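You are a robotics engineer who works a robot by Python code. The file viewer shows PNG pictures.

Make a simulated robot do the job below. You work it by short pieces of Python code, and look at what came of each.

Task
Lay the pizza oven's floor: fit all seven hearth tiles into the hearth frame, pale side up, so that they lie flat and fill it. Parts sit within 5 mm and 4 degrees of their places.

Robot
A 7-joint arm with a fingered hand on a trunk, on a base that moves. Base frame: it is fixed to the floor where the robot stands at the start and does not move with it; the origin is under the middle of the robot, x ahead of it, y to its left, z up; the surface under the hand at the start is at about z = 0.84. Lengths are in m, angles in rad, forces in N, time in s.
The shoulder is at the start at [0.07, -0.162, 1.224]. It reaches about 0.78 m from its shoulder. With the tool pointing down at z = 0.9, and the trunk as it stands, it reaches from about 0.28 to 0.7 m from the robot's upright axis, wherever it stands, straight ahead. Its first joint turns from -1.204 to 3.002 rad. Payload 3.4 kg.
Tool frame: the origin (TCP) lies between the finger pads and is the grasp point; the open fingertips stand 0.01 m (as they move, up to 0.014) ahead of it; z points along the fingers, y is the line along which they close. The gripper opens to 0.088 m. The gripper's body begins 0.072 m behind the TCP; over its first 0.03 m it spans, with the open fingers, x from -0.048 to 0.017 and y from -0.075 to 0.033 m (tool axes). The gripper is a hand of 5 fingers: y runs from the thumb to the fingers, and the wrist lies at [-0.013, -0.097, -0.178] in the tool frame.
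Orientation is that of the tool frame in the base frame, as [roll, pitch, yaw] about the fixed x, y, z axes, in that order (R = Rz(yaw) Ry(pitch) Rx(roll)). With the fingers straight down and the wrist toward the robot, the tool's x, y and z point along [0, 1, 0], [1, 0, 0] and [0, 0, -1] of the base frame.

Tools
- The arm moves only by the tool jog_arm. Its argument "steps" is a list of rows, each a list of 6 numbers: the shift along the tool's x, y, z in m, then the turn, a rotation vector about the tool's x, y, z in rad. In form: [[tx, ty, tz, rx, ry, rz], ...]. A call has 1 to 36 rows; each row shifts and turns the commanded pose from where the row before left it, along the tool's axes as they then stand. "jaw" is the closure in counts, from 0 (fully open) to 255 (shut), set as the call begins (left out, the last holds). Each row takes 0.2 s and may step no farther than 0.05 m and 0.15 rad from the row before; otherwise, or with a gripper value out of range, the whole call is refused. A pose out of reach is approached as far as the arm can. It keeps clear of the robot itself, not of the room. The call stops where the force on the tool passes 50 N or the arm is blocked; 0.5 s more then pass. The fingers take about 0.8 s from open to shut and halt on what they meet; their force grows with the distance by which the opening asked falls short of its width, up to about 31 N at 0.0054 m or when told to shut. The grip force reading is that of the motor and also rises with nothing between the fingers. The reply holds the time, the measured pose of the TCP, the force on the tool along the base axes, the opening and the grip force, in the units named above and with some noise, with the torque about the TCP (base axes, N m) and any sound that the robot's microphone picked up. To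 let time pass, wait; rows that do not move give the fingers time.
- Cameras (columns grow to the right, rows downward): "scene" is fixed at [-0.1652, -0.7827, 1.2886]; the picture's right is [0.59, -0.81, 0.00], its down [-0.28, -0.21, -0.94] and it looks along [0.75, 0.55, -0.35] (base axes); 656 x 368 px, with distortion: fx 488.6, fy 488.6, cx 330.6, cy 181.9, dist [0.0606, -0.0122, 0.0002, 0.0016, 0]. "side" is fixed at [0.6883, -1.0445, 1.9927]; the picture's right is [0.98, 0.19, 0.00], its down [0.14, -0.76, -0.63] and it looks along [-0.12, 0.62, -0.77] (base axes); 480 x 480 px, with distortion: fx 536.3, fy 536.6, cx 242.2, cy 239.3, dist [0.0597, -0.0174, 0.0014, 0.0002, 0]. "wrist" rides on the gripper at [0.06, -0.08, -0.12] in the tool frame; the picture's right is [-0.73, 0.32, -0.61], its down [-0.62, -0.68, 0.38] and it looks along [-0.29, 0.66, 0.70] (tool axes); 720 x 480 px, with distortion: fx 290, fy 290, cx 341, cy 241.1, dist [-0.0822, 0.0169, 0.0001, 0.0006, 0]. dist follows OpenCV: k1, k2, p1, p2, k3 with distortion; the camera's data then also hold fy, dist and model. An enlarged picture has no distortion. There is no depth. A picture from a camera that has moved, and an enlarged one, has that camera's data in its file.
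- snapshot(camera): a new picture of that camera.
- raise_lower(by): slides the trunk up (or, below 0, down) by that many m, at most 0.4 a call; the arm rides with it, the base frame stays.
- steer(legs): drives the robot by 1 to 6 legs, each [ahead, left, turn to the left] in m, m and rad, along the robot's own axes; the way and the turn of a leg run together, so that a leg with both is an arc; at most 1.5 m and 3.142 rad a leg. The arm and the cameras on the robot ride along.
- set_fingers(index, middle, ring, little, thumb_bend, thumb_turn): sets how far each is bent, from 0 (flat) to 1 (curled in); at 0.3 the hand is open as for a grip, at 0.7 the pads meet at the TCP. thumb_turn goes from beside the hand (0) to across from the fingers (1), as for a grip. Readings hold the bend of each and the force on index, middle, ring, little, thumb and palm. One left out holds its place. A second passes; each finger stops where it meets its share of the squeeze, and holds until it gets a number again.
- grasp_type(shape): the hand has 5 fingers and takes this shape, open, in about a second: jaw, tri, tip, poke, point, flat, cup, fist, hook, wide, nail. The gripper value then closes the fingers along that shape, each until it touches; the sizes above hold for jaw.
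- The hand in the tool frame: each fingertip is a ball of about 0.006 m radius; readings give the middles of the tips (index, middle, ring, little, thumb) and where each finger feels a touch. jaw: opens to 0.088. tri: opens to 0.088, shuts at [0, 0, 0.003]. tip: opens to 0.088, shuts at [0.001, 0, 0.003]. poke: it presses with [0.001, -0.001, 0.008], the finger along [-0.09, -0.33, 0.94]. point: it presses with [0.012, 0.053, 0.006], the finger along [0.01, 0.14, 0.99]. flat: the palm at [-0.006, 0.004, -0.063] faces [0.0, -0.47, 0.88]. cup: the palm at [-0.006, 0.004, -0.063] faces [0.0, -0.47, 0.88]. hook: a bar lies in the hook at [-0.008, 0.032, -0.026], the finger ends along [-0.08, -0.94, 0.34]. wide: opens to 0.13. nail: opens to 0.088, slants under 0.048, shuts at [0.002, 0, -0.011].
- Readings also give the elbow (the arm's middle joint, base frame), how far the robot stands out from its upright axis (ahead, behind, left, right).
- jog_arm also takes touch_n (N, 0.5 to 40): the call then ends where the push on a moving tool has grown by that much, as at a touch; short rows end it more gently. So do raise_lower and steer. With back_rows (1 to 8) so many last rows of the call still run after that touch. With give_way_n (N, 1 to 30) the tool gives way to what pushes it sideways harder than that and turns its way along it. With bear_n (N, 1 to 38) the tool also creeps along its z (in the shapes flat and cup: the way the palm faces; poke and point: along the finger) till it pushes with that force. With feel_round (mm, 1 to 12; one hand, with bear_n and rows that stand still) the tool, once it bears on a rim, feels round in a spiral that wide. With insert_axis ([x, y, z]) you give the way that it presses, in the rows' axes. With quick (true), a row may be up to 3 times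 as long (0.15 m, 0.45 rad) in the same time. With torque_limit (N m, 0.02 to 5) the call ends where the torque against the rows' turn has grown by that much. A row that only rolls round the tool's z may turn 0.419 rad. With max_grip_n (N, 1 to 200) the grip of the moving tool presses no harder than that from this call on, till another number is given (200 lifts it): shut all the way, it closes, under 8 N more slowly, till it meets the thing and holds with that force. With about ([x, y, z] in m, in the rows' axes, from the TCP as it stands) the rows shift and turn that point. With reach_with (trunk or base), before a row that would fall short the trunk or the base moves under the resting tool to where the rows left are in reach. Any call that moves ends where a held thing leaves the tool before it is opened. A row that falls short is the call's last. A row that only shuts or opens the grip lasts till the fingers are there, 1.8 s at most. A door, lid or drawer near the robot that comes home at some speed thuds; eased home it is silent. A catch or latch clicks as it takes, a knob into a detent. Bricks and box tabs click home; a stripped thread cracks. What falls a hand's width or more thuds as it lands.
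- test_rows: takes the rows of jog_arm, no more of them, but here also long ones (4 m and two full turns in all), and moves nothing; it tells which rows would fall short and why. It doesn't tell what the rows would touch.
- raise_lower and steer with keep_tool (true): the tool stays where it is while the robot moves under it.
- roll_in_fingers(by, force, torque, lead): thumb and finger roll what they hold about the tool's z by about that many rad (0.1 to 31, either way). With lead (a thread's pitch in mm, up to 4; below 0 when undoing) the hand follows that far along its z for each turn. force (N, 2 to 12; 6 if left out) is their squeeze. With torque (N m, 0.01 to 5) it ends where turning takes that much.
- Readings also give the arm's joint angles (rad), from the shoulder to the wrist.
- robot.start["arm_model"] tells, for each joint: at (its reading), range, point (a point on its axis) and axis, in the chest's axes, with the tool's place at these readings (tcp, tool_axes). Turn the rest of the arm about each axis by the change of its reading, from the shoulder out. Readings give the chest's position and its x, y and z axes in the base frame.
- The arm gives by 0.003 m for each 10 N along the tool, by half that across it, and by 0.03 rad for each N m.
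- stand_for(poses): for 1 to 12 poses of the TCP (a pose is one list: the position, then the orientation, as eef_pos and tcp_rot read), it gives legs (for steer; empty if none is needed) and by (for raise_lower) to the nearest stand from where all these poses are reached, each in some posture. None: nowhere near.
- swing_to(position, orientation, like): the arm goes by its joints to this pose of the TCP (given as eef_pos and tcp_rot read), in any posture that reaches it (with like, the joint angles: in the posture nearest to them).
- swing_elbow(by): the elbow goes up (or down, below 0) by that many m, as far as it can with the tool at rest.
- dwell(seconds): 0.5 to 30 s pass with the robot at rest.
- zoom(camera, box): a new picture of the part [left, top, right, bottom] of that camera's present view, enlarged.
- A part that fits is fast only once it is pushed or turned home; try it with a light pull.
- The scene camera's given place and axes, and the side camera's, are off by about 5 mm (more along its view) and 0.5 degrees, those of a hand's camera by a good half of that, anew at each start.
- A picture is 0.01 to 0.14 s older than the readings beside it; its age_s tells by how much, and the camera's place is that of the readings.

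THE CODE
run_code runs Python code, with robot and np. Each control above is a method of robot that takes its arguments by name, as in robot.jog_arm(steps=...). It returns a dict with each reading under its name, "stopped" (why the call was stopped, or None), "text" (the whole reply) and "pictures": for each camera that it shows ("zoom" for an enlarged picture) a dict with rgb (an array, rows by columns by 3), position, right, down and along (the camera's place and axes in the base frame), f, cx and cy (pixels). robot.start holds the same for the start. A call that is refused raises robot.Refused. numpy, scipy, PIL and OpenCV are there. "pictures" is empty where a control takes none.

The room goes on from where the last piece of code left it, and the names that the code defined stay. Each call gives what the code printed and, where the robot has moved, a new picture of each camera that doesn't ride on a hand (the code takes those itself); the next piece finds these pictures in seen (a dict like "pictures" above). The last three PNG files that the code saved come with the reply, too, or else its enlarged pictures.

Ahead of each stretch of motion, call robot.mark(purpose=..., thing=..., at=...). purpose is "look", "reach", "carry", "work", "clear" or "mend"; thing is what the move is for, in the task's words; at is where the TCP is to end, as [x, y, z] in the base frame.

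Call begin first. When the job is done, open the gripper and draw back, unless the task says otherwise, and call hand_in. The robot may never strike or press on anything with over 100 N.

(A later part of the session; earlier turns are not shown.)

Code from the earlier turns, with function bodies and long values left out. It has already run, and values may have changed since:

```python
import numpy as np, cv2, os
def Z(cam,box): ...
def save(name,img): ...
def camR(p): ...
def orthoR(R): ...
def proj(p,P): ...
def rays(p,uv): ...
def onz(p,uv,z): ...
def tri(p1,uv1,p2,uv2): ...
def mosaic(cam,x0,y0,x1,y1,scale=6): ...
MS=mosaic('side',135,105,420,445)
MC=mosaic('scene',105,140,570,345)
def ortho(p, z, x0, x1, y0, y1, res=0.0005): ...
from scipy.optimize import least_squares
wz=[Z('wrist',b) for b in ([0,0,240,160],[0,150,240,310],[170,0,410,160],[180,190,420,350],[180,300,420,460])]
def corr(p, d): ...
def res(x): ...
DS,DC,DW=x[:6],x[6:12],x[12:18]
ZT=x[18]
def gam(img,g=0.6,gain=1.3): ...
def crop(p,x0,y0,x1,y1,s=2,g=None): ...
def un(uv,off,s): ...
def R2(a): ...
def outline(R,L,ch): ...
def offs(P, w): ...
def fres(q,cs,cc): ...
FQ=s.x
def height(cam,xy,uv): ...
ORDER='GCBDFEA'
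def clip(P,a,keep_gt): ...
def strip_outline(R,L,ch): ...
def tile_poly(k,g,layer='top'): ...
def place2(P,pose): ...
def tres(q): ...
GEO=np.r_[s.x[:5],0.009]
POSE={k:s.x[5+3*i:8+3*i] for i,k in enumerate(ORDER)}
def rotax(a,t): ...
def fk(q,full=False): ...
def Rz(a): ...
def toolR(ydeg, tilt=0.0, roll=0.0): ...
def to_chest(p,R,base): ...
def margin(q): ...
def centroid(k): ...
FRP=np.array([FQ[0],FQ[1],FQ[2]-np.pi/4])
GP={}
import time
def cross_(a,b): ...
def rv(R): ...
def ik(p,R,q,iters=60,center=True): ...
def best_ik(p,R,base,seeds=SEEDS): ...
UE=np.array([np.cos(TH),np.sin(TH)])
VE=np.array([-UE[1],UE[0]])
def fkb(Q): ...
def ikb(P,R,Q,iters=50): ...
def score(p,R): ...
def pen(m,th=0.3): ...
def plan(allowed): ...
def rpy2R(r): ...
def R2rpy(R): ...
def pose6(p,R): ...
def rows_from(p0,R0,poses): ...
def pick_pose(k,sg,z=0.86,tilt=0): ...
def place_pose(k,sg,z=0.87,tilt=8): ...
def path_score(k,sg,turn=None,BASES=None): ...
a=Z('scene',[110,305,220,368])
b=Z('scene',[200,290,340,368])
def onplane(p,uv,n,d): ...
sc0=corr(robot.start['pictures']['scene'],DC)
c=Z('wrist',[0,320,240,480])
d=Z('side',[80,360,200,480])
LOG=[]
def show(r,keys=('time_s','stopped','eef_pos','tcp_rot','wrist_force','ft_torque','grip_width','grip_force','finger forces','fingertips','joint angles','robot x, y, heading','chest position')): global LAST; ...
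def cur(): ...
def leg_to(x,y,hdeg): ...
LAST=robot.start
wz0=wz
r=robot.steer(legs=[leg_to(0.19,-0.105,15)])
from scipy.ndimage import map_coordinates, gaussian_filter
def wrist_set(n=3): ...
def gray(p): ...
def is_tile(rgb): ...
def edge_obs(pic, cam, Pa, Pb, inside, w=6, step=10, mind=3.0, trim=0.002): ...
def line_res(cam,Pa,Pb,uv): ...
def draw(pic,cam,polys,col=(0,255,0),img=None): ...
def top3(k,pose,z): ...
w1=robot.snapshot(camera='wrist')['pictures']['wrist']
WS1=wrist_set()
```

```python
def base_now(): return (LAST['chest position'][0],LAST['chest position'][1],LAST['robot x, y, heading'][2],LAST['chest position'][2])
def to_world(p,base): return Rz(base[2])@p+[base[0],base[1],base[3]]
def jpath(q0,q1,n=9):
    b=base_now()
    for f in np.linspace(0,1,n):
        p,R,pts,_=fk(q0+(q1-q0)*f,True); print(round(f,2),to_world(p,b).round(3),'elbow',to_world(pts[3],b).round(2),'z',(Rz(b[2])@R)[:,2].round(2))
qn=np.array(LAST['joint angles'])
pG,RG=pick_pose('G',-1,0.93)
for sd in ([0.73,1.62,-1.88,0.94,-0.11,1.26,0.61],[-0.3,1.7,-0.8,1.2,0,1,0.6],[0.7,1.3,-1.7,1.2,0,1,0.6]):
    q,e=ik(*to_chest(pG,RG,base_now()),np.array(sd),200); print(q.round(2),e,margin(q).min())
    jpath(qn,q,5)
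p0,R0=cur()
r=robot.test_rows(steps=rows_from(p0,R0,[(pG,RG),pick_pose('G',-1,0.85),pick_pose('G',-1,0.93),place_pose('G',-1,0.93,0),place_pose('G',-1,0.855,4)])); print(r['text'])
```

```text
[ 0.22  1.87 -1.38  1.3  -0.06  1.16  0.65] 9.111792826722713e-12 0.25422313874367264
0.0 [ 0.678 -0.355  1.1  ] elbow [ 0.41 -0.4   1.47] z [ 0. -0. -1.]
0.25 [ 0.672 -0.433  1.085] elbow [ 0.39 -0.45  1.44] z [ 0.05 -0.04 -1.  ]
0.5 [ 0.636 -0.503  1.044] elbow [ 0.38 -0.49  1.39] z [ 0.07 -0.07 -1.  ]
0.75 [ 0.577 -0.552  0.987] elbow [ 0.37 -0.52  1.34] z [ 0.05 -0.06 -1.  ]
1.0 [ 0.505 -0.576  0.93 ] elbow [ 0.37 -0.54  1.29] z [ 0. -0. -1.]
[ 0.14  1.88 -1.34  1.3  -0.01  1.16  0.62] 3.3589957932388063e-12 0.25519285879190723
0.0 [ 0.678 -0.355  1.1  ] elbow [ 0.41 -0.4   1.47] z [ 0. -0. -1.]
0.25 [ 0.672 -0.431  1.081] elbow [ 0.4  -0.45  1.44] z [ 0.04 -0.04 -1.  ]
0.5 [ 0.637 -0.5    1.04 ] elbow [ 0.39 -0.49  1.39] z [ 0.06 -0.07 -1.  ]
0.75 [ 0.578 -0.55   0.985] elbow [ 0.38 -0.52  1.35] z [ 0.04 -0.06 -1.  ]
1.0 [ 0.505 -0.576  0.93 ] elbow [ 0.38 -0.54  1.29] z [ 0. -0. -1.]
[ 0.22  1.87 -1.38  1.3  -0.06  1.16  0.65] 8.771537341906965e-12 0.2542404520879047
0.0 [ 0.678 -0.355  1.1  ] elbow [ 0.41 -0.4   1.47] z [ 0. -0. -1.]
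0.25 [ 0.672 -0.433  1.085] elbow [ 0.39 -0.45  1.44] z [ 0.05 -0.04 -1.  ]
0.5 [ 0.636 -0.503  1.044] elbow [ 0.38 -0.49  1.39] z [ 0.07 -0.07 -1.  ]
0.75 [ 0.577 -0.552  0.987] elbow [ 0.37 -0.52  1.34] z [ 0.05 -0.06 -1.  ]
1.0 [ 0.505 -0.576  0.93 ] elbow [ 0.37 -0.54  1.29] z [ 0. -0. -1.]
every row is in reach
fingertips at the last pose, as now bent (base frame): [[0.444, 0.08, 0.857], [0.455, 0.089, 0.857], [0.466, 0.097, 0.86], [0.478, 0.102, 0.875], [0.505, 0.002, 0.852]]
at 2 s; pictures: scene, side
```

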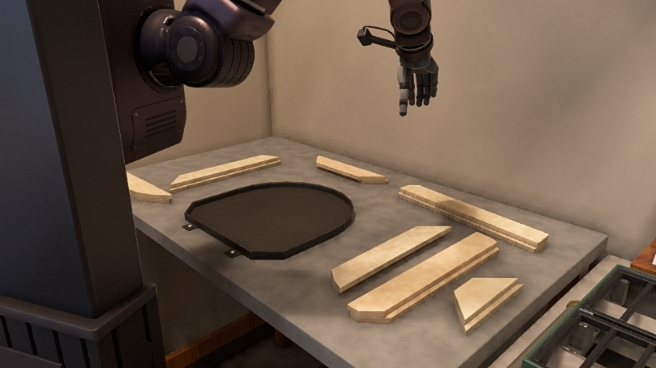

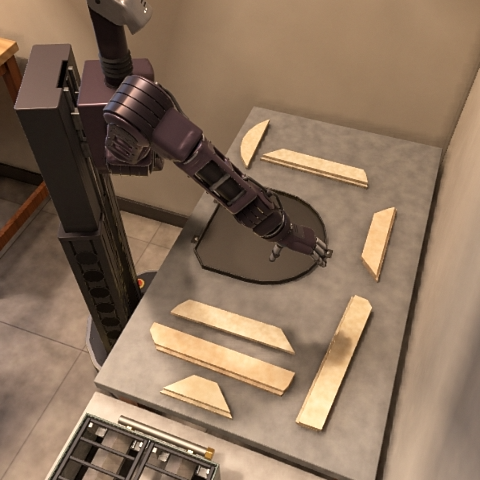

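```python
def ease(n,a=0.3):
    # fractions 0..1 with soft start and end
    t=(np.arange(n)+0.5)/n; v=np.minimum(1,np.minimum(t/a,(1-t)/a)); v=np.sin(v*np.pi/2)**1.2+0.05
    return np.cumsum(v)/v.sum()
def yaw_of(R): return np.degrees(np.arctan2(R[1,1],R[0,1]))
def curve(p0,R0,p1,R1,up0=0.,up1=0.,turn=None,vmax=0.04,wmax=0.13,rot=(0.,1.),nmin=3,via=None):
    # quintic Bezier: leaves p0 upward by up0, comes down on p1 from up1; the turn runs between the fractions rot
    p0,p1=np.array(p0,float),np.array(p1,float); e=np.array([0,0,1.])
    ctrl=[p0]+([p0+e*up0*0.8,p0+e*up0*1.2] if up0 else [])+([np.array(v,float) for v in via] if via else [])+([p1+e*up1*1.2,p1+e*up1*0.8] if up1 else [])+[p1]
    from scipy.special import comb
    u=np.linspace(0,1,801); n=len(ctrl)-1
    P=sum(comb(n,i)*(u**i*(1-u)**(n-i))[:,None]*c for i,c in enumerate(ctrl))
    dy=(yaw_of(R1)-yaw_of(R0)+180)%360-180 if turn is None else turn
    rest=rv(R0.T@Rz(-np.radians(dy))@R1)
    w=np.clip((u-rot[0])/(rot[1]-rot[0]),0,1)
    if rot!=(0.,1.): w=w*w*(3-2*w)
    ang=np.hypot(np.radians(dy),np.linalg.norm(rest))
    c=np.r_[0,np.cumsum(np.maximum(np.linalg.norm(np.diff(P,axis=0),axis=1)/vmax,np.diff(w)*ang/wmax)+1e-9)]
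    N=max(nmin,int(np.ceil(c[-1]*1.32))); out=[]
    for f in ease(N):
        uu=np.interp(f*c[-1],c,u); ww=np.interp(uu,u,w)
        out.append((np.array([np.interp(uu,u,P[:,i]) for i in range(3)]),Rz(np.radians(dy*ww))@R0@cv2.Rodrigues(rest*ww)[0]))
    return out
CMD=list(cur())
def run(poses,quiet=False,**kw):
    global CMD
    rows=rows_from(CMD[0],CMD[1],poses)
    r=robot.jog_arm(steps=rows,**kw)
    show(r) if not quiet else show(r,('time_s','stopped','eef_pos','wrist_force','grip_width','joint angles'))
    CMD=[np.array(poses[-1][0]),poses[-1][1]]
    p,R=cur(); print('rows',len(rows),'err mm',((p-CMD[0])*1000).round(1),'err deg',np.degrees(rv(R@CMD[1].T)).round(2))
    return r
def test(poses):
    rows=rows_from(CMD[0],CMD[1],poses); A=np.array(rows)
    print(len(rows),'max step',np.linalg.norm(A[:,:3],axis=1).max().round(3),np.linalg.norm(A[:,3:],axis=1).max().round(3),robot.test_rows(steps=rows)['text'].split('\n')[0])
ps=curve(*CMD,*pick_pose('G',-1,0.915),up1=0.07)
test(ps)
r=run(ps,jaw=62); print(r['text'])
```

```text
15 max step 0.039 0.126 every row is in reach
time_s 6.0
stopped None
eef_pos [0.5036, -0.5754, 0.917]
tcp_rot [3.142, 0.002, 2.97]
wrist_force [-0.1, 0.3, -0.1]
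ft_torque [-0.01, -0.02, -0.01]
grip_width 0.0693
grip_force 0.0
finger forces [0.0, 0.1, 0.0, 0.0, 0.0, 0.0]
fingertips [[0.0047, 0.0388, 0.0044], [-0.0092, 0.0399, 0.0026], [-0.0225, 0.0394, 0.0], [-0.0364, 0.0402, -0.0118], [0.0007, -0.0397, 0.0026]]
joint angles [0.401, 1.85, -1.485, 1.3, -0.15, 1.136, 0.705]
robot x, y, heading [0.1887, -0.1062, 0.264]
chest position [0.1915, -0.1069, 1.2239]
* joints allow a turn about the tool's z of [4.189, -3.665]
rows 15 err mm [-1.4  0.9  2. ] err deg [-0.04 -0.11 -0.09]
time_s: 6.0
eef_pos: [0.5036, -0.5754, 0.917]
tcp_rot: [3.142, 0.002, 2.97]
wrist_force: [-0.1, 0.3, -0.1]
ft_torque: [-0.01, -0.02, -0.01]
grip_width: 0.0693
grip_force: 0.0
shape: jaw
bend: [0.39, 0.4, 0.39, 0.41, 0.38, 0.99]
finger forces: [0.0, 0.1, 0.0, 0.0, 0.0, 0.0]
fingertips: [[0.0047, 0.0388, 0.0044], [-0.0092, 0.0399, 0.0026], [-0.0225, 0.0394, 0.0], [-0.0364, 0.0402, -0.0118], [0.0007, -0.0397, 0.0026]]
joint angles: [0.401, 1.85, -1.485, 1.3, -0.15, 1.136, 0.705]
elbow: [0.3615, -0.5413, 1.2776]
joints allow a turn about the tool's z of: [4.189, -3.665]
trunk travel left (down, up): [-0.71, 0.23]
robot x, y, heading: [0.1887, -0.1062, 0.264]
stands out: [0.261, 0.261, 0.261, 0.684]
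chest position: [0.1915, -0.1069, 1.2239]
chest axes: [[0.9655, 0.2603, 0.0004], [-0.2603, 0.9655, 0.0028], [0.0003, -0.0029, 1.0]]
at 6 s; pictures: scene, side
```

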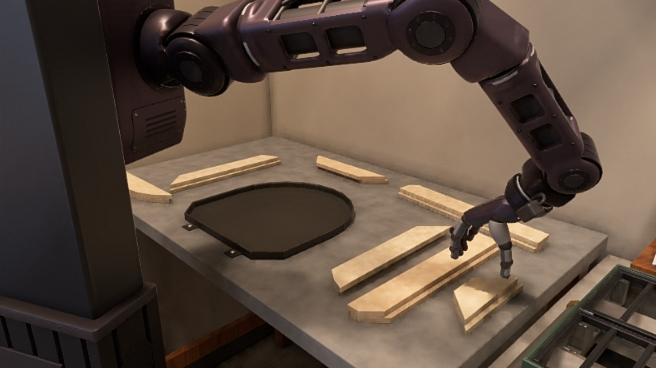

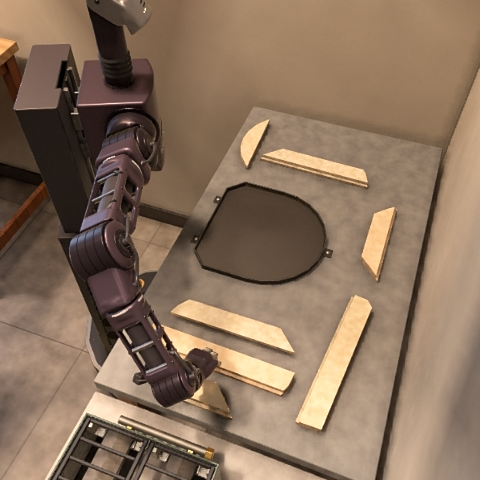

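```python
w2=robot.snapshot(camera='wrist')['pictures']['wrist']; WS2=wrist_set(); R_W2=LAST
def tips_w(r=None):
    r=r or LAST; return np.array(r['eef_pos'])+np.array(r['fingertips'])@rpy2R(r['tcp_rot']).T
def draw_tips(img,cam,r=None):
    for t in tips_w(r):
        uv=proj(cam,t)[0]; rad=0.006*cam['f']/((t-cam['position'])@cam['along'])
        cv2.circle(img,tuple((uv*16).round().astype(int).tolist()),int(rad*16),(0,200,255),1,cv2.LINE_AA,4)
    return img
save('w2.png',draw_tips(draw(w2,corr(w2,DW),[top3(k,POSE[k],ZT) for k in ORDER]),corr(w2,DW)))
zc=Z('scene',[430,225,540,287]); ZC2=zc
im=draw_tips(draw(zc,corr(zc,DC),[top3(k,POSE[k],ZT) for k in ORDER],img=gam(zc['rgb'],0.7,1.1)),corr(zc,DC))
save('c2.png',cv2.resize(im,None,fx=2,fy=2,interpolation=cv2.INTER_CUBIC))
```

```text
at 6 s; pictures: w2.png, c2.png
```

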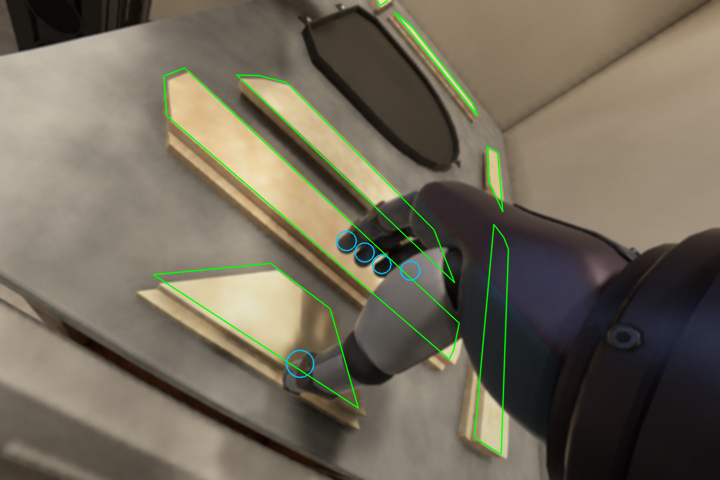

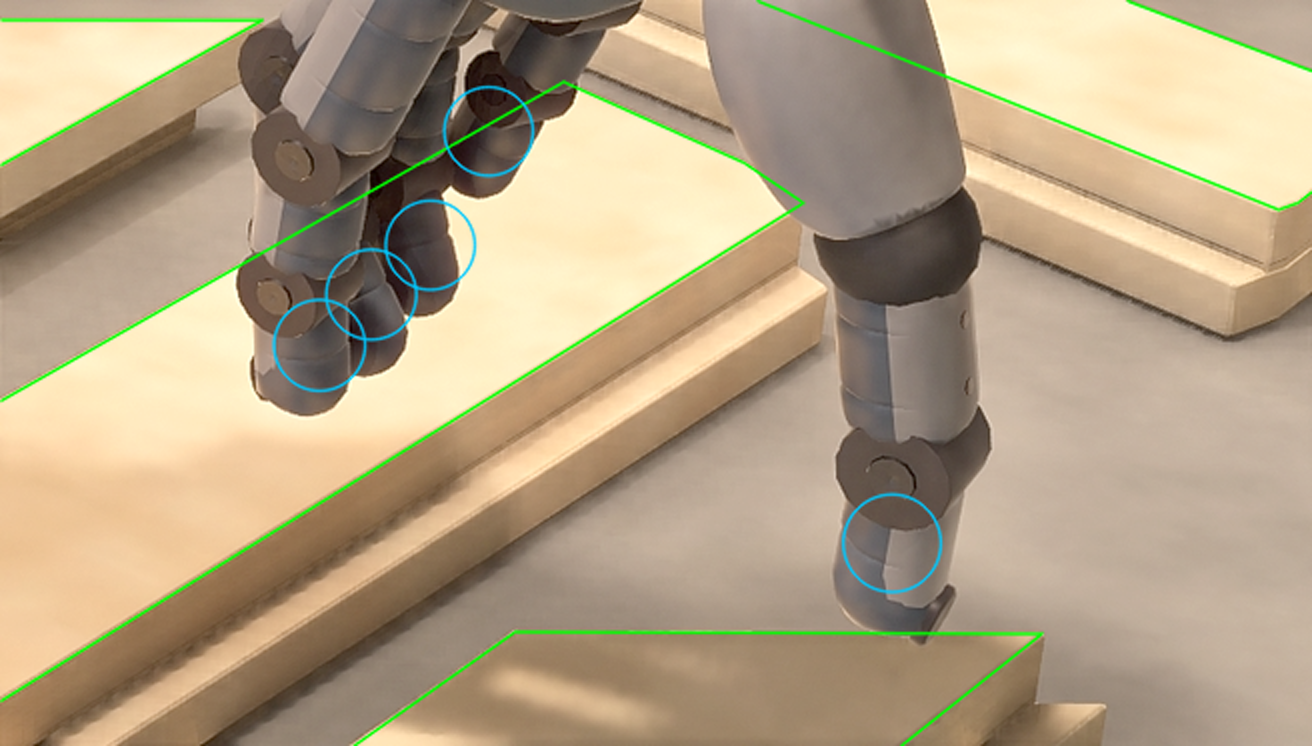

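```python
def wcam(p,dw,e=None):
    c=corr(p,dw)
    return c if e is None else corr(c,e)
VIEWS=[('s',[MS],ORDER),('c',[MC],ORDER),('w',wz0,ORDER),('w',WS1,ORDER),('w',WS2,ORDER)]
def unpack(x):
    return dict(s=x[:6],c=x[6:12],w=x[12:18]),x[18],x[19:24],{k:x[24+3*i:27+3*i] for i,k in enumerate(ORDER)},x[45:].reshape(-1,6)
def vcam(v,p,D,E):
    kind=VIEWS[v][0]; c=corr(p,D[kind])
    return corr(c,E[v]) if kind=='w' else c
def collect(x,wmm):
    D,z,g,PO,E=unpack(x); obs=[]
    for v,(kind,pics,tiles) in enumerate(VIEWS):
        for p in pics:
            cam=vcam(v,p,D,E)
            for k in tiles:
                P=place2(tile_poly(k,GEO),PO[k]); P=np.c_[P,np.full(len(P),z)]; c=P.mean(0)
                for i in range(len(P)):
                    a,b=P[i],P[(i+1)%len(P)]; dist=np.linalg.norm((a+b)/2-cam['position'])
                    if kind=='w' and dist>0.62: continue
                    w=int(np.clip(round(wmm*1e-3*cam['f']/dist),2,16))
                    fr,uv=edge_obs(p,cam,a,b,c,w=w,step=14,mind=2.5)
                    if len(fr)>=2: obs.append((v,p,k,i,uv))
    return obs
def gres(x,obs):
    D,z,g,PO,E=unpack(x); r=[]; G=np.r_[g,GEO[5]]; cams={}; polys={}
    for k in ORDER:
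        P=tile_poly(k,G)
        if len(P)!=len(tile_poly(k,GEO)): P=tile_poly(k,GEO)
        P=place2(P,PO[k]); polys[k]=np.c_[P,np.full(len(P),z)]
    for v,p,k,i,uv in obs:
        if id(p) not in cams: cams[id(p)]=vcam(v,p,D,E)
        P=polys[k]; r.append(line_res(cams[id(p)],P[i],P[(i+1)%len(P)],uv)/(0.8*np.sqrt(max(1,len(uv)/4))))
    sg=np.array([.004,.004,.007,.006,.006,.006])
    r+=[D['s']/sg,D['c']/sg,D['w']/(sg*0.55),(E/np.array([.0004]*3+[.0012]*3)).ravel()]
    return np.concatenate(r)
X=np.r_[DS,DC,DW,ZT,GEO[:5],np.concatenate([POSE[k] for k in ORDER]),np.zeros(6*len(VIEWS))]
t0=time.time()
for wmm in (3.5,2.0,1.2):
    obs=collect(X,wmm)
    s=least_squares(gres,X,args=(obs,),x_scale=0.001,loss='cauchy',f_scale=1.0,max_nfev=15); X=s.x
    D,z,g,PO,E=unpack(X); print(wmm,len(obs),len(s.fun),np.median(np.abs(s.fun)),D,z,g*1000,time.time()-t0)
print(E)
for k in ORDER: print(k,place2(GP[k],PO[k])-place2(GP[k],POSE[k]),np.degrees(PO[k][2]-POSE[k][2]))
ims=[draw_tips(draw(p,vcam(4,p,D,E),[top3(k,PO[k],z) for k in ORDER]),vcam(4,p,D,E)) for p in (WS2[0],WS2[3],WS2[1],WS2[4],WS2[2],WS2[5])]
save('w2.png',np.vstack([np.hstack(ims[i:i+2]) for i in (0,2,4)]))
```

```text
3.5 132 2025 0.11493209430067201 {'s': array([ 0.0017,  0.0024, -0.0012,  0.0028,  0.0005, -0.0018]), 'c': array([ 0.0026, -0.0064,  0.0027, -0.0012, -0.0015, -0.0059]), 'w': array([-0.0015, -0.0006,  0.0024, -0.001 , -0.0015,  0.0019])} 0.8630232967703066 [ 159.4615   39.7502 -195.9491   50.2987    0.8953] 15.075141191482544
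2.0 140 2153 0.10851068382325703 {'s': array([ 0.0036,  0.0012,  0.0005,  0.003 ,  0.0008, -0.0018]), 'c': array([ 0.0032, -0.0083,  0.0056, -0.0012, -0.0015, -0.0058]), 'w': array([-0.0004, -0.0021,  0.0025, -0.0008, -0.0021,  0.0019])} 0.8647382648968424 [ 159.124    39.6582 -195.5957   50.2       0.9179] 30.155094146728516
1.2 139 2060 0.10279234092743665 {'s': array([ 0.0051,  0.0003, -0.0023,  0.0031,  0.0006, -0.002 ]), 'c': array([ 0.0023, -0.0081,  0.0048, -0.0013, -0.0018, -0.0059]), 'w': array([-0.0006, -0.004 ,  0.0036, -0.0005, -0.0026,  0.0017])} 0.8634530500656588 [ 159.6789   39.8326 -196.3008   50.3788    0.9347] 51.051631689071655
[[-0.     -0.     -0.      0.     -0.     -0.    ]
 [-0.     -0.      0.     -0.      0.     -0.    ]
 [ 0.0001 -0.0001 -0.0014 -0.0004 -0.0001  0.0014]
 [-0.      0.0001  0.0001  0.0002 -0.0003 -0.0004]
 [-0.0001 -0.      0.0001  0.0001  0.0002 -0.0001]]
G [0.0053 0.0021] -0.0940400189837153
C [0.0053 0.002 ] 0.135206098517503
B [0.0049 0.002 ] -0.07860145876454062
D [0.0049 0.002 ] -0.02804008131111827
F [0.0052 0.0017] -0.044982262257740234
E [0.0052 0.0021] 0.031719730964925294
A [0.0051 0.0025] -0.1891730620644286
at 6 s; pictures: w2.png
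```

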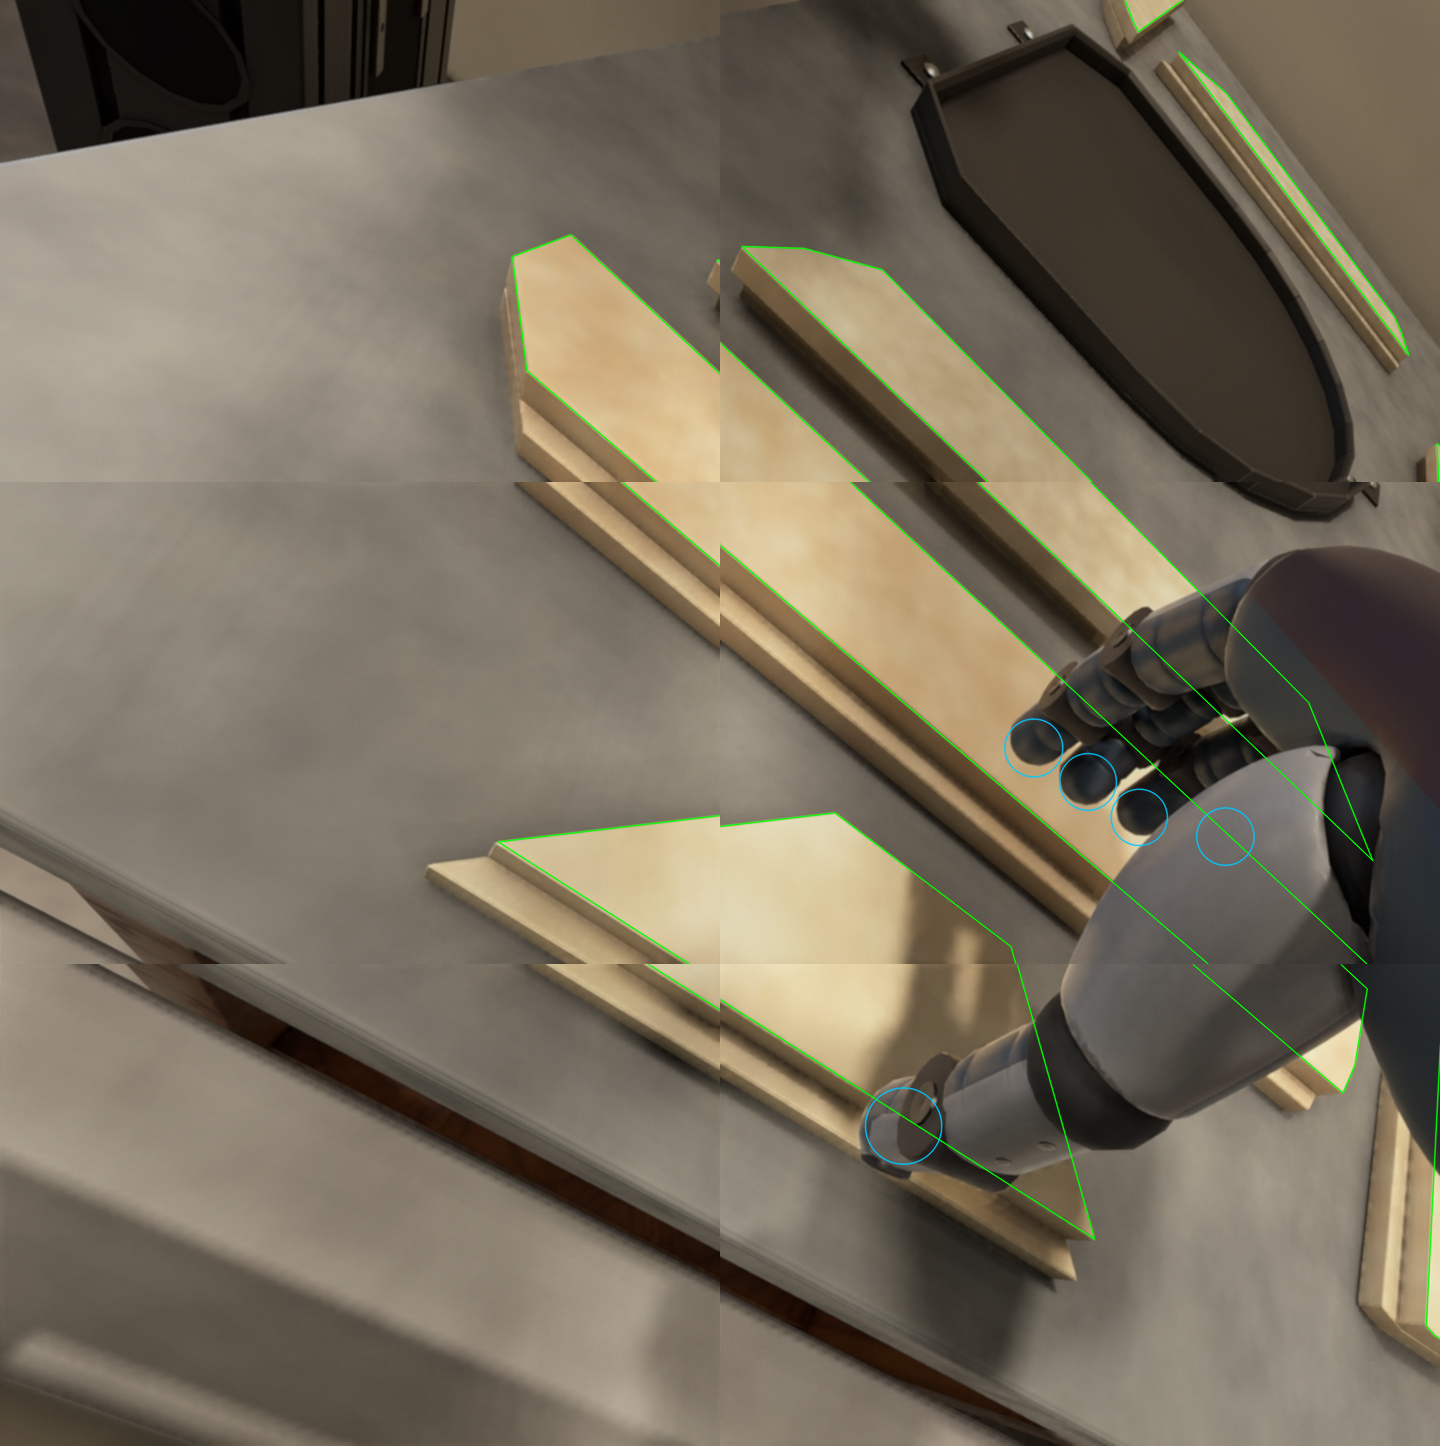

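```python
tw2=tips_w(R_W2); tw0=tips_w(robot.start)
TIPOBS=[('w',4,WS2[4],tw2[0],(317,259)),('w',4,WS2[4],tw2[1],(369,297)),('w',4,WS2[4],tw2[2],(422,327)),('w',4,WS2[5],tw2[4],(183,158))]
TIPOBS+=[('c',1,ZC2,tw2[i],un(uv,(0,0),2)) for i,uv in enumerate([(307,371),(363,331),(413,270),(483,153),(888,582)])]
TIPOBS+=[('c',1,MC,tw0[4],(1222,49)),('s',0,MS,tw0[4],(64,809))]
def rob(r,c=1.0): return np.sign(r)*c*np.sqrt(np.log1p((r/c)**2))
NV=len(VIEWS)
def allres(xx,obs,parts=False):
    x=xx[:-9]; fq=xx[-9:]; r=gres(x,obs); npri=18+6*len(VIEWS)
    D,z,g,PO,E=unpack(x); tr=[]
    for kind,v,p,P,uv in TIPOBS:
        cam=vcam(v,p,D,E); tr.append((proj(cam,P)[0]-uv)*((P-cam['position'])@cam['along'])/cam['f']*1000/0.9)
    fr=fres(fq,corr(MS,D['s']),corr(MC,D['c']))/1.5
    if parts: return np.array(tr)*0.9,fr
    return np.concatenate([rob(r[:-npri]),r[-npri:],np.ravel(tr),fr])
XX=np.r_[X,FQ+[.005,.002,0,0,0,0,0,.003,.003]]
t0=time.time()
for wmm in (1.2,1.0):
    obs=collect(XX[:-9],wmm)
    s=least_squares(allres,XX,args=(obs,),x_scale=0.001,max_nfev=15); XX=s.x
    D,z,g,PO,E=unpack(XX[:-9]); print(wmm,len(obs),D,z,g*1000,time.time()-t0)
print(E); print(allres(XX,obs,True)[0]); print(XX[-9:],np.degrees(XX[-7]))
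for k in ORDER: print(k,place2(GP[k],PO[k])-place2(GP[k],POSE[k]),np.degrees(PO[k][2]-POSE[k][2]))
print(np.sqrt(np.diag(np.linalg.inv(s.jac.T@s.jac)))[:30])
```

```text
1.2 141 {'s': array([ 0.0061,  0.0032,  0.0032,  0.003 ,  0.0016, -0.0006]), 'c': array([ 0.0053, -0.0061,  0.0081, -0.0012, -0.0001, -0.0053]), 'w': array([-0.0009, -0.0022,  0.0055, -0.0014, -0.0017,  0.0031])} 0.8620306311285936 [ 159.0318   39.6283 -195.4644   50.1645    0.9241] 13.865341424942017
1.0 118 {'s': array([ 0.0056,  0.0042,  0.0036,  0.0023,  0.0012, -0.001 ]), 'c': array([ 0.0052, -0.0062,  0.0081, -0.0012, -0.0005, -0.0056]), 'w': array([-0.0011, -0.0021,  0.0054, -0.0013, -0.0023,  0.0027])} 0.8621349460981055 [ 159.0637   39.6678 -195.5194   50.199     0.9486] 27.0894935131073
[[ 0.      0.      0.      0.      0.      0.    ]
 [ 0.     -0.      0.     -0.     -0.      0.    ]
 [ 0.0003 -0.0001 -0.0002 -0.0008 -0.0006  0.0011]
 [-0.0003  0.0002  0.0003  0.0007 -0.     -0.0004]
 [-0.0001 -0.0002 -0.0001 -0.0001  0.0003 -0.0003]]
[[-0.1839 -0.2304]
 [ 0.3808 -0.9677]
 [ 0.0919  0.2658]
 [ 0.25   -0.308 ]
 [ 0.1476  0.4269]
 [-0.3116 -1.0955]
 [ 1.0044  0.3405]
 [-0.463   0.5936]
 [-0.2237 -0.6477]
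 [ 0.4445  0.3907]
 [-0.6025  1.3068]]
[ 0.5808 -0.0998 -0.1704  0.1602  0.1601  0.0402  0.0043  0.8449  0.8574] -9.763254130661753
G [0.0061 0.002 ] -0.04729814824181143
C [ 0.0033 -0.0003] 0.2496815905847725
B [ 0.004  -0.0011] -0.017056296836256646
D [0.0043 0.0013] 0.04089412043805974
F [0.0056 0.0007] 0.0255454397499183
E [0.0056 0.001 ] 0.10243576823410765
A [ 0.0044 -0.0013] -0.0920944381026849
[0.0014 0.0012 0.0017 0.0009 0.0013 0.0012 0.0011 0.0005 0.0013 0.0003 0.0014 0.0006 0.0004 0.0005 0.0006 0.0012 0.0012 0.0013 0.0004 0.0002 0.0002
 0.0004 0.0001 0.0001 0.0006 0.0005 0.0025 0.001  0.001  0.0022]
at 6 s; pictures: none, as the robot has not moved
```

```python
def adopt():
    global DS,DC,DW,ZT,FQ,FRP,ZF
    D,z,g,PO,E=unpack(XX[:-9]); DS,DC,DW=D['s'].copy(),D['c'].copy(),D['w'].copy(); ZT=z; GEO[:5]=g; FQ=XX[-9:].copy(); FRP=np.array([FQ[0],FQ[1],FQ[2]-np.pi/4]); ZF=FQ[7]
    for k in ORDER:
        POSE[k]=PO[k].copy(); c,vol=centroid(k); P=tile_poly(k,GEO); GP[k]=np.array([(P[:,0].max()+P[:,0].min())/2,c[1]])
POSE_OLD={k:v.copy() for k,v in POSE.items()}
adopt()
def grasp_pose(k,sg,z,tilt=0,roll=6,dy=0.0,dx=0.003):
    yd=np.degrees(POSE[k][2])+(0 if sg>0 else 180); F=toolR(yd)
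    return np.r_[place2(GP[k],POSE[k]),z]+F[:,0]*dx+F[:,1]*dy,toolR(yd,tilt,roll)
CMD[0]=cur()[0].copy()
gp=grasp_pose('G',-1,0.874,dy=0.001)
ps=curve(*CMD,*gp,up1=0.02,vmax=0.016,wmax=0.04); test(ps)
r=run(ps,jaw=85)
def closeup(P,half=0.06,cams=('scene',),polys=None,name='cu.png',tips=True,s=2):
    ims=[];out=[]
    for cam in cams:
        if cam=='wrist': base=robot.snapshot(camera='wrist')['pictures']['wrist']; d=DW
        else: base=robot.start['pictures'][cam]; d=DS if cam=='side' else DC
        H,W=base['rgb'].shape[:2]; c=corr(base,d); uv=proj(c,np.array(P))[0]
        hw=max(half*c['f']/((np.array(P)-c['position'])@c['along']),W/12); hw=min(hw,W/2); hh=hw*H/W
        uv=np.clip(uv,[hw,hh],[W-hw,H-hh])
        p=Z(cam,[int(uv[0]-hw),int(uv[1]-hh),int(uv[0]+hw),int(uv[1]+hh)]); c=corr(p,d); out.append(p)
        c2=dict(c); c2['f']=c['f']*s; c2['cx']=(c['cx']+.5)*s-.5; c2['cy']=(c['cy']+.5)*s-.5
        im=cv2.resize(gam(p['rgb'],0.8,1.05),None,fx=s,fy=s,interpolation=cv2.INTER_CUBIC)
        if polys: im=draw(p,c2,polys,img=im)
        if tips: im=draw_tips(im,c2)
        save(name.replace('.png','_'+cam+'.png'),im)
    return out
cu=closeup(cur()[0],0.07,('scene','wrist'),[top3('G',POSE['G'],ZT)])
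```

```text
4 max step 0.014 0.036 every row is in reach
time_s 7.3
stopped None
eef_pos [0.5095, -0.5733, 0.8737]
tcp_rot [-3.141, -0.103, 2.97]
wrist_force [0.2, 0.4, -0.6]
ft_torque [-0.03, 0.01, 0.03]
grip_width 0.0593
grip_force 0.0
finger forces [0.0, 0.0, 0.1, 0.1, 0.1, 0.0]
fingertips [[0.0049, 0.0349, 0.0037], [-0.0087, 0.0355, 0.0027], [-0.0225, 0.0359, 0.0], [-0.0355, 0.0375, -0.011], [-0.0001, -0.035, 0.0019]]
joint angles [0.363, 1.682, -1.435, 1.126, -0.232, 1.203, 0.799]
robot x, y, heading [0.1887, -0.1062, 0.264]
chest position [0.1916, -0.1069, 1.2239]
* joints allow a turn about the tool's z of [3.142, -0.175]
rows 4 err mm [ 1.3  0.4 -0.3] err deg [-0.05 -0.09 -0.04]
at 7 s; pictures: scene, side, cu_scene.png, cu_wrist.png
```

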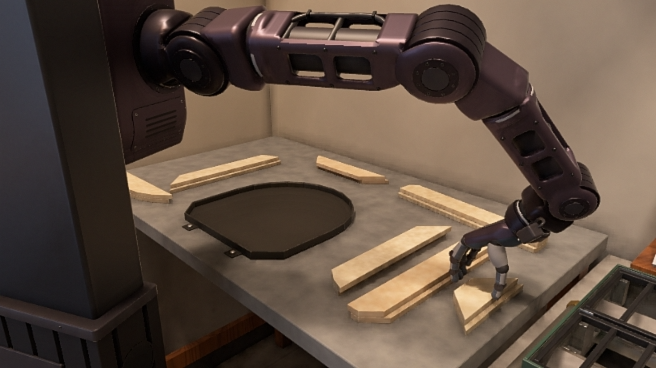

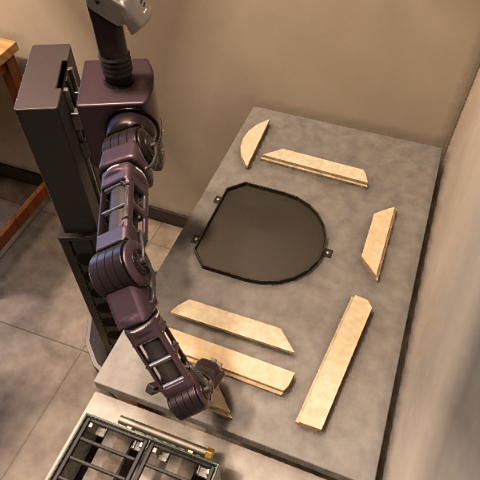

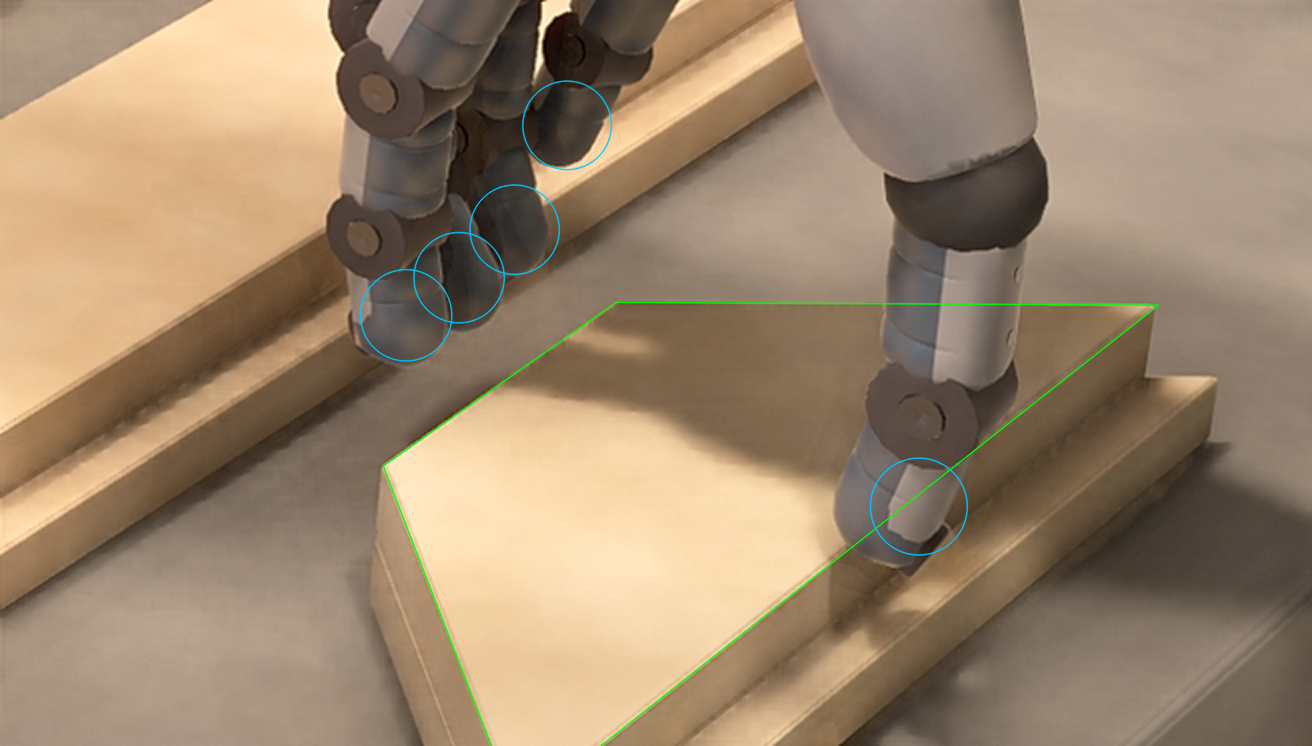

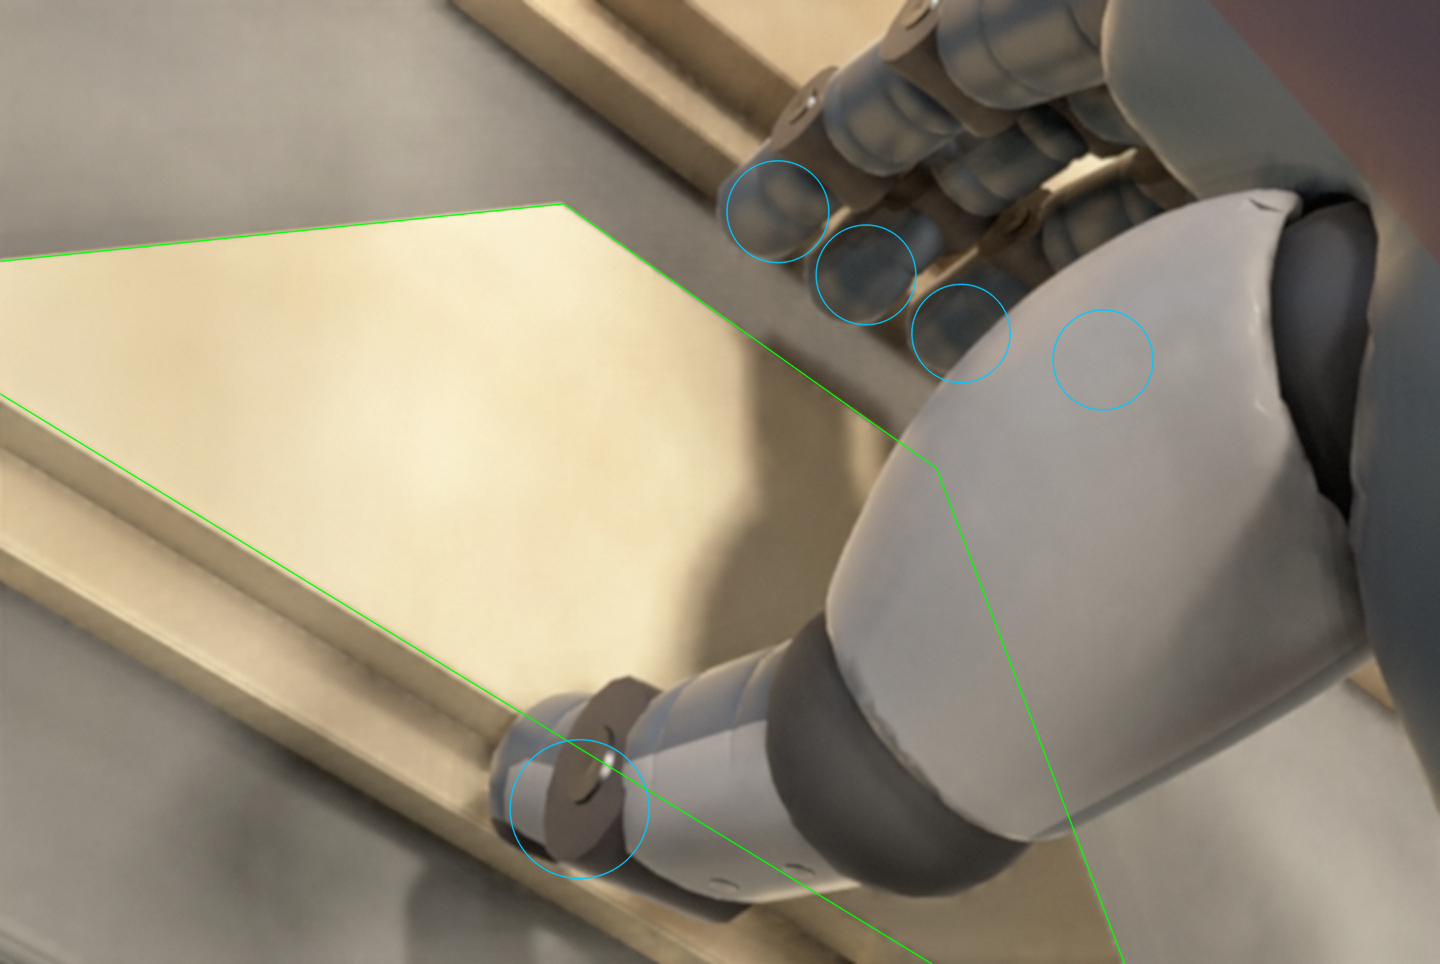

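```python
r=robot.snapshot(camera='wrist'); print(r['text'][:1500])
def to_tile(P,k,pose=None):
    pose=POSE[k] if pose is None else pose
    P=np.atleast_2d(P); return np.c_[(P[:,:2]-pose[:2])@R2(pose[2]),P[:,2]]
p,R=cur()
for nm,a,b in (('thumb',(892,512),(566,772)),('index',(402,320),(772,212)),('mid',(455,285),(857,275))):
    P,e=tri(corr(cu[0],DC),un(a,(0,0),2),corr(cu[1],DW),un(b,(0,0),2)); print(nm,R.T@(P-p),e,to_tile(P,'G'))
print(tile_poly('G',GEO))
z=Z('wrist',[250,310,370,390]); z2=Z('side',[150,350,230,430]); save('t1.png',gam(z['rgb'],0.8,1.1)); save('t2.png',gam(z2['rgb'],0.8,1.1))
```

```text
taken
thumb [ 0.0018 -0.0326  0.0031] [ 0.     -0.0001 -0.    ] [[-0.1403 -0.0039  0.8708]]
index [0.0051 0.0351 0.0046] [0.     0.0001 0.0001] [[-0.2081 -0.0073  0.8696]]
mid [-0.0083  0.0356  0.0038] [0.     0.0001 0.0001] [[-0.2085  0.0061  0.8691]]
[[-0.1969 -0.028 ]
 [-0.1969  0.028 ]
 [-0.1458  0.0792]
 [-0.1458 -0.0792]]
at 7 s; pictures: t1.png, t2.png
```

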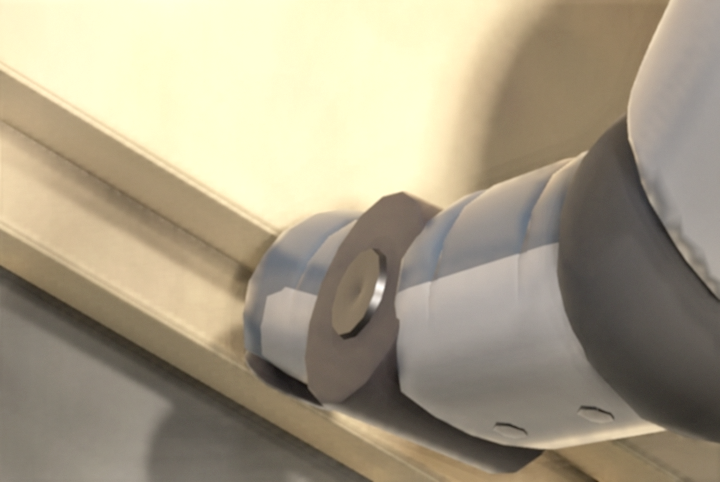

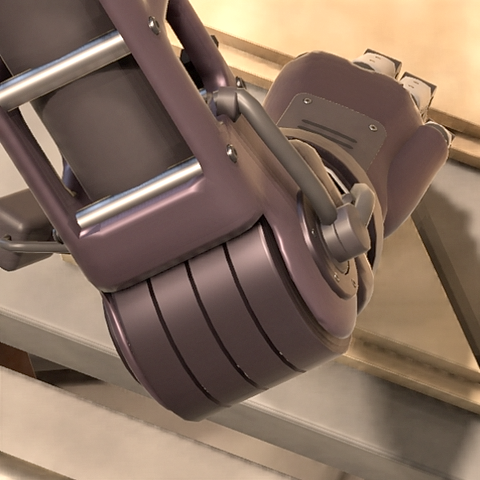

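```python
CMD[0]=cur()[0].copy()
p0,R0=CMD; F=toolR(yaw_of(R0))
ps=[(p0+F[:,1]*dy+[0,0,dz],R0) for dy,dz in ((-0.002,-0.0003),(-0.0033,-0.0013),(-0.0033,-0.004),(-0.0033,-0.007),(-0.0033,-0.009),(-0.0033,-0.0102),(-0.0033,-0.0112),(-0.0033,-0.012),(-0.0033,-0.0128),(-0.0033,-0.0136),(-0.0033,-0.0144),(-0.0033,-0.0152))]
r=run(ps,touch_n=2.0); print(r['text'])
cu=closeup(cur()[0],0.07,('scene','wrist'),[top3('G',POSE['G'],ZT)])
```

```text
time_s 9.8
stopped None
eef_pos [0.5093, -0.577, 0.8589]
tcp_rot [-3.14, -0.101, 2.97]
wrist_force [0.1, -0.5, 0.5]
ft_torque [-0.03, 0.03, 0.03]
grip_width 0.061
grip_force 0.0
finger forces [0.0, 0.0, 0.1, 0.0, 0.3, 0.0]
fingertips [[0.0049, 0.0349, 0.0037], [-0.0087, 0.0355, 0.0027], [-0.0225, 0.0359, 0.0], [-0.0355, 0.0375, -0.011], [-0.0002, -0.0365, 0.0032]]
joint angles [0.353, 1.634, -1.445, 1.059, -0.218, 1.213, 0.773]
robot x, y, heading [0.1887, -0.1062, 0.264]
chest position [0.1916, -0.1069, 1.2239]
* joints allow a turn about the tool's z of [1.396, -0.175]
rows 12 err mm [ 0.4 -0.4  0.4] err deg [-0.13 -0.19 -0.04]
time_s: 9.8
eef_pos: [0.5093, -0.577, 0.8589]
tcp_rot: [-3.14, -0.101, 2.97]
wrist_force: [0.1, -0.5, 0.5]
ft_torque: [-0.03, 0.03, 0.03]
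grip_width: 0.061
grip_force: 0.0
shape: jaw
bend: [0.43, 0.43, 0.43, 0.44, 0.42, 0.99]
finger forces: [0.0, 0.0, 0.1, 0.0, 0.3, 0.0]
fingertips: [[0.0049, 0.0349, 0.0037], [-0.0087, 0.0355, 0.0027], [-0.0225, 0.0359, 0.0], [-0.0355, 0.0375, -0.011], [-0.0002, -0.0365, 0.0032]]
joint angles: [0.353, 1.634, -1.445, 1.059, -0.218, 1.213, 0.773]
elbow: [0.3884, -0.541, 1.2178]
joints allow a turn about the tool's z of: [1.396, -0.175]
trunk travel left (down, up): [-0.71, 0.23]
robot x, y, heading: [0.1887, -0.1062, 0.264]
stands out: [0.261, 0.261, 0.261, 0.695]
chest position: [0.1916, -0.1069, 1.2239]
chest axes: [[0.9655, 0.2603, 0.0003], [-0.2603, 0.9655, 0.0029], [0.0004, -0.0028, 1.0]]
at 10 s; pictures: scene, side, cu_scene.png, cu_wrist.png
```

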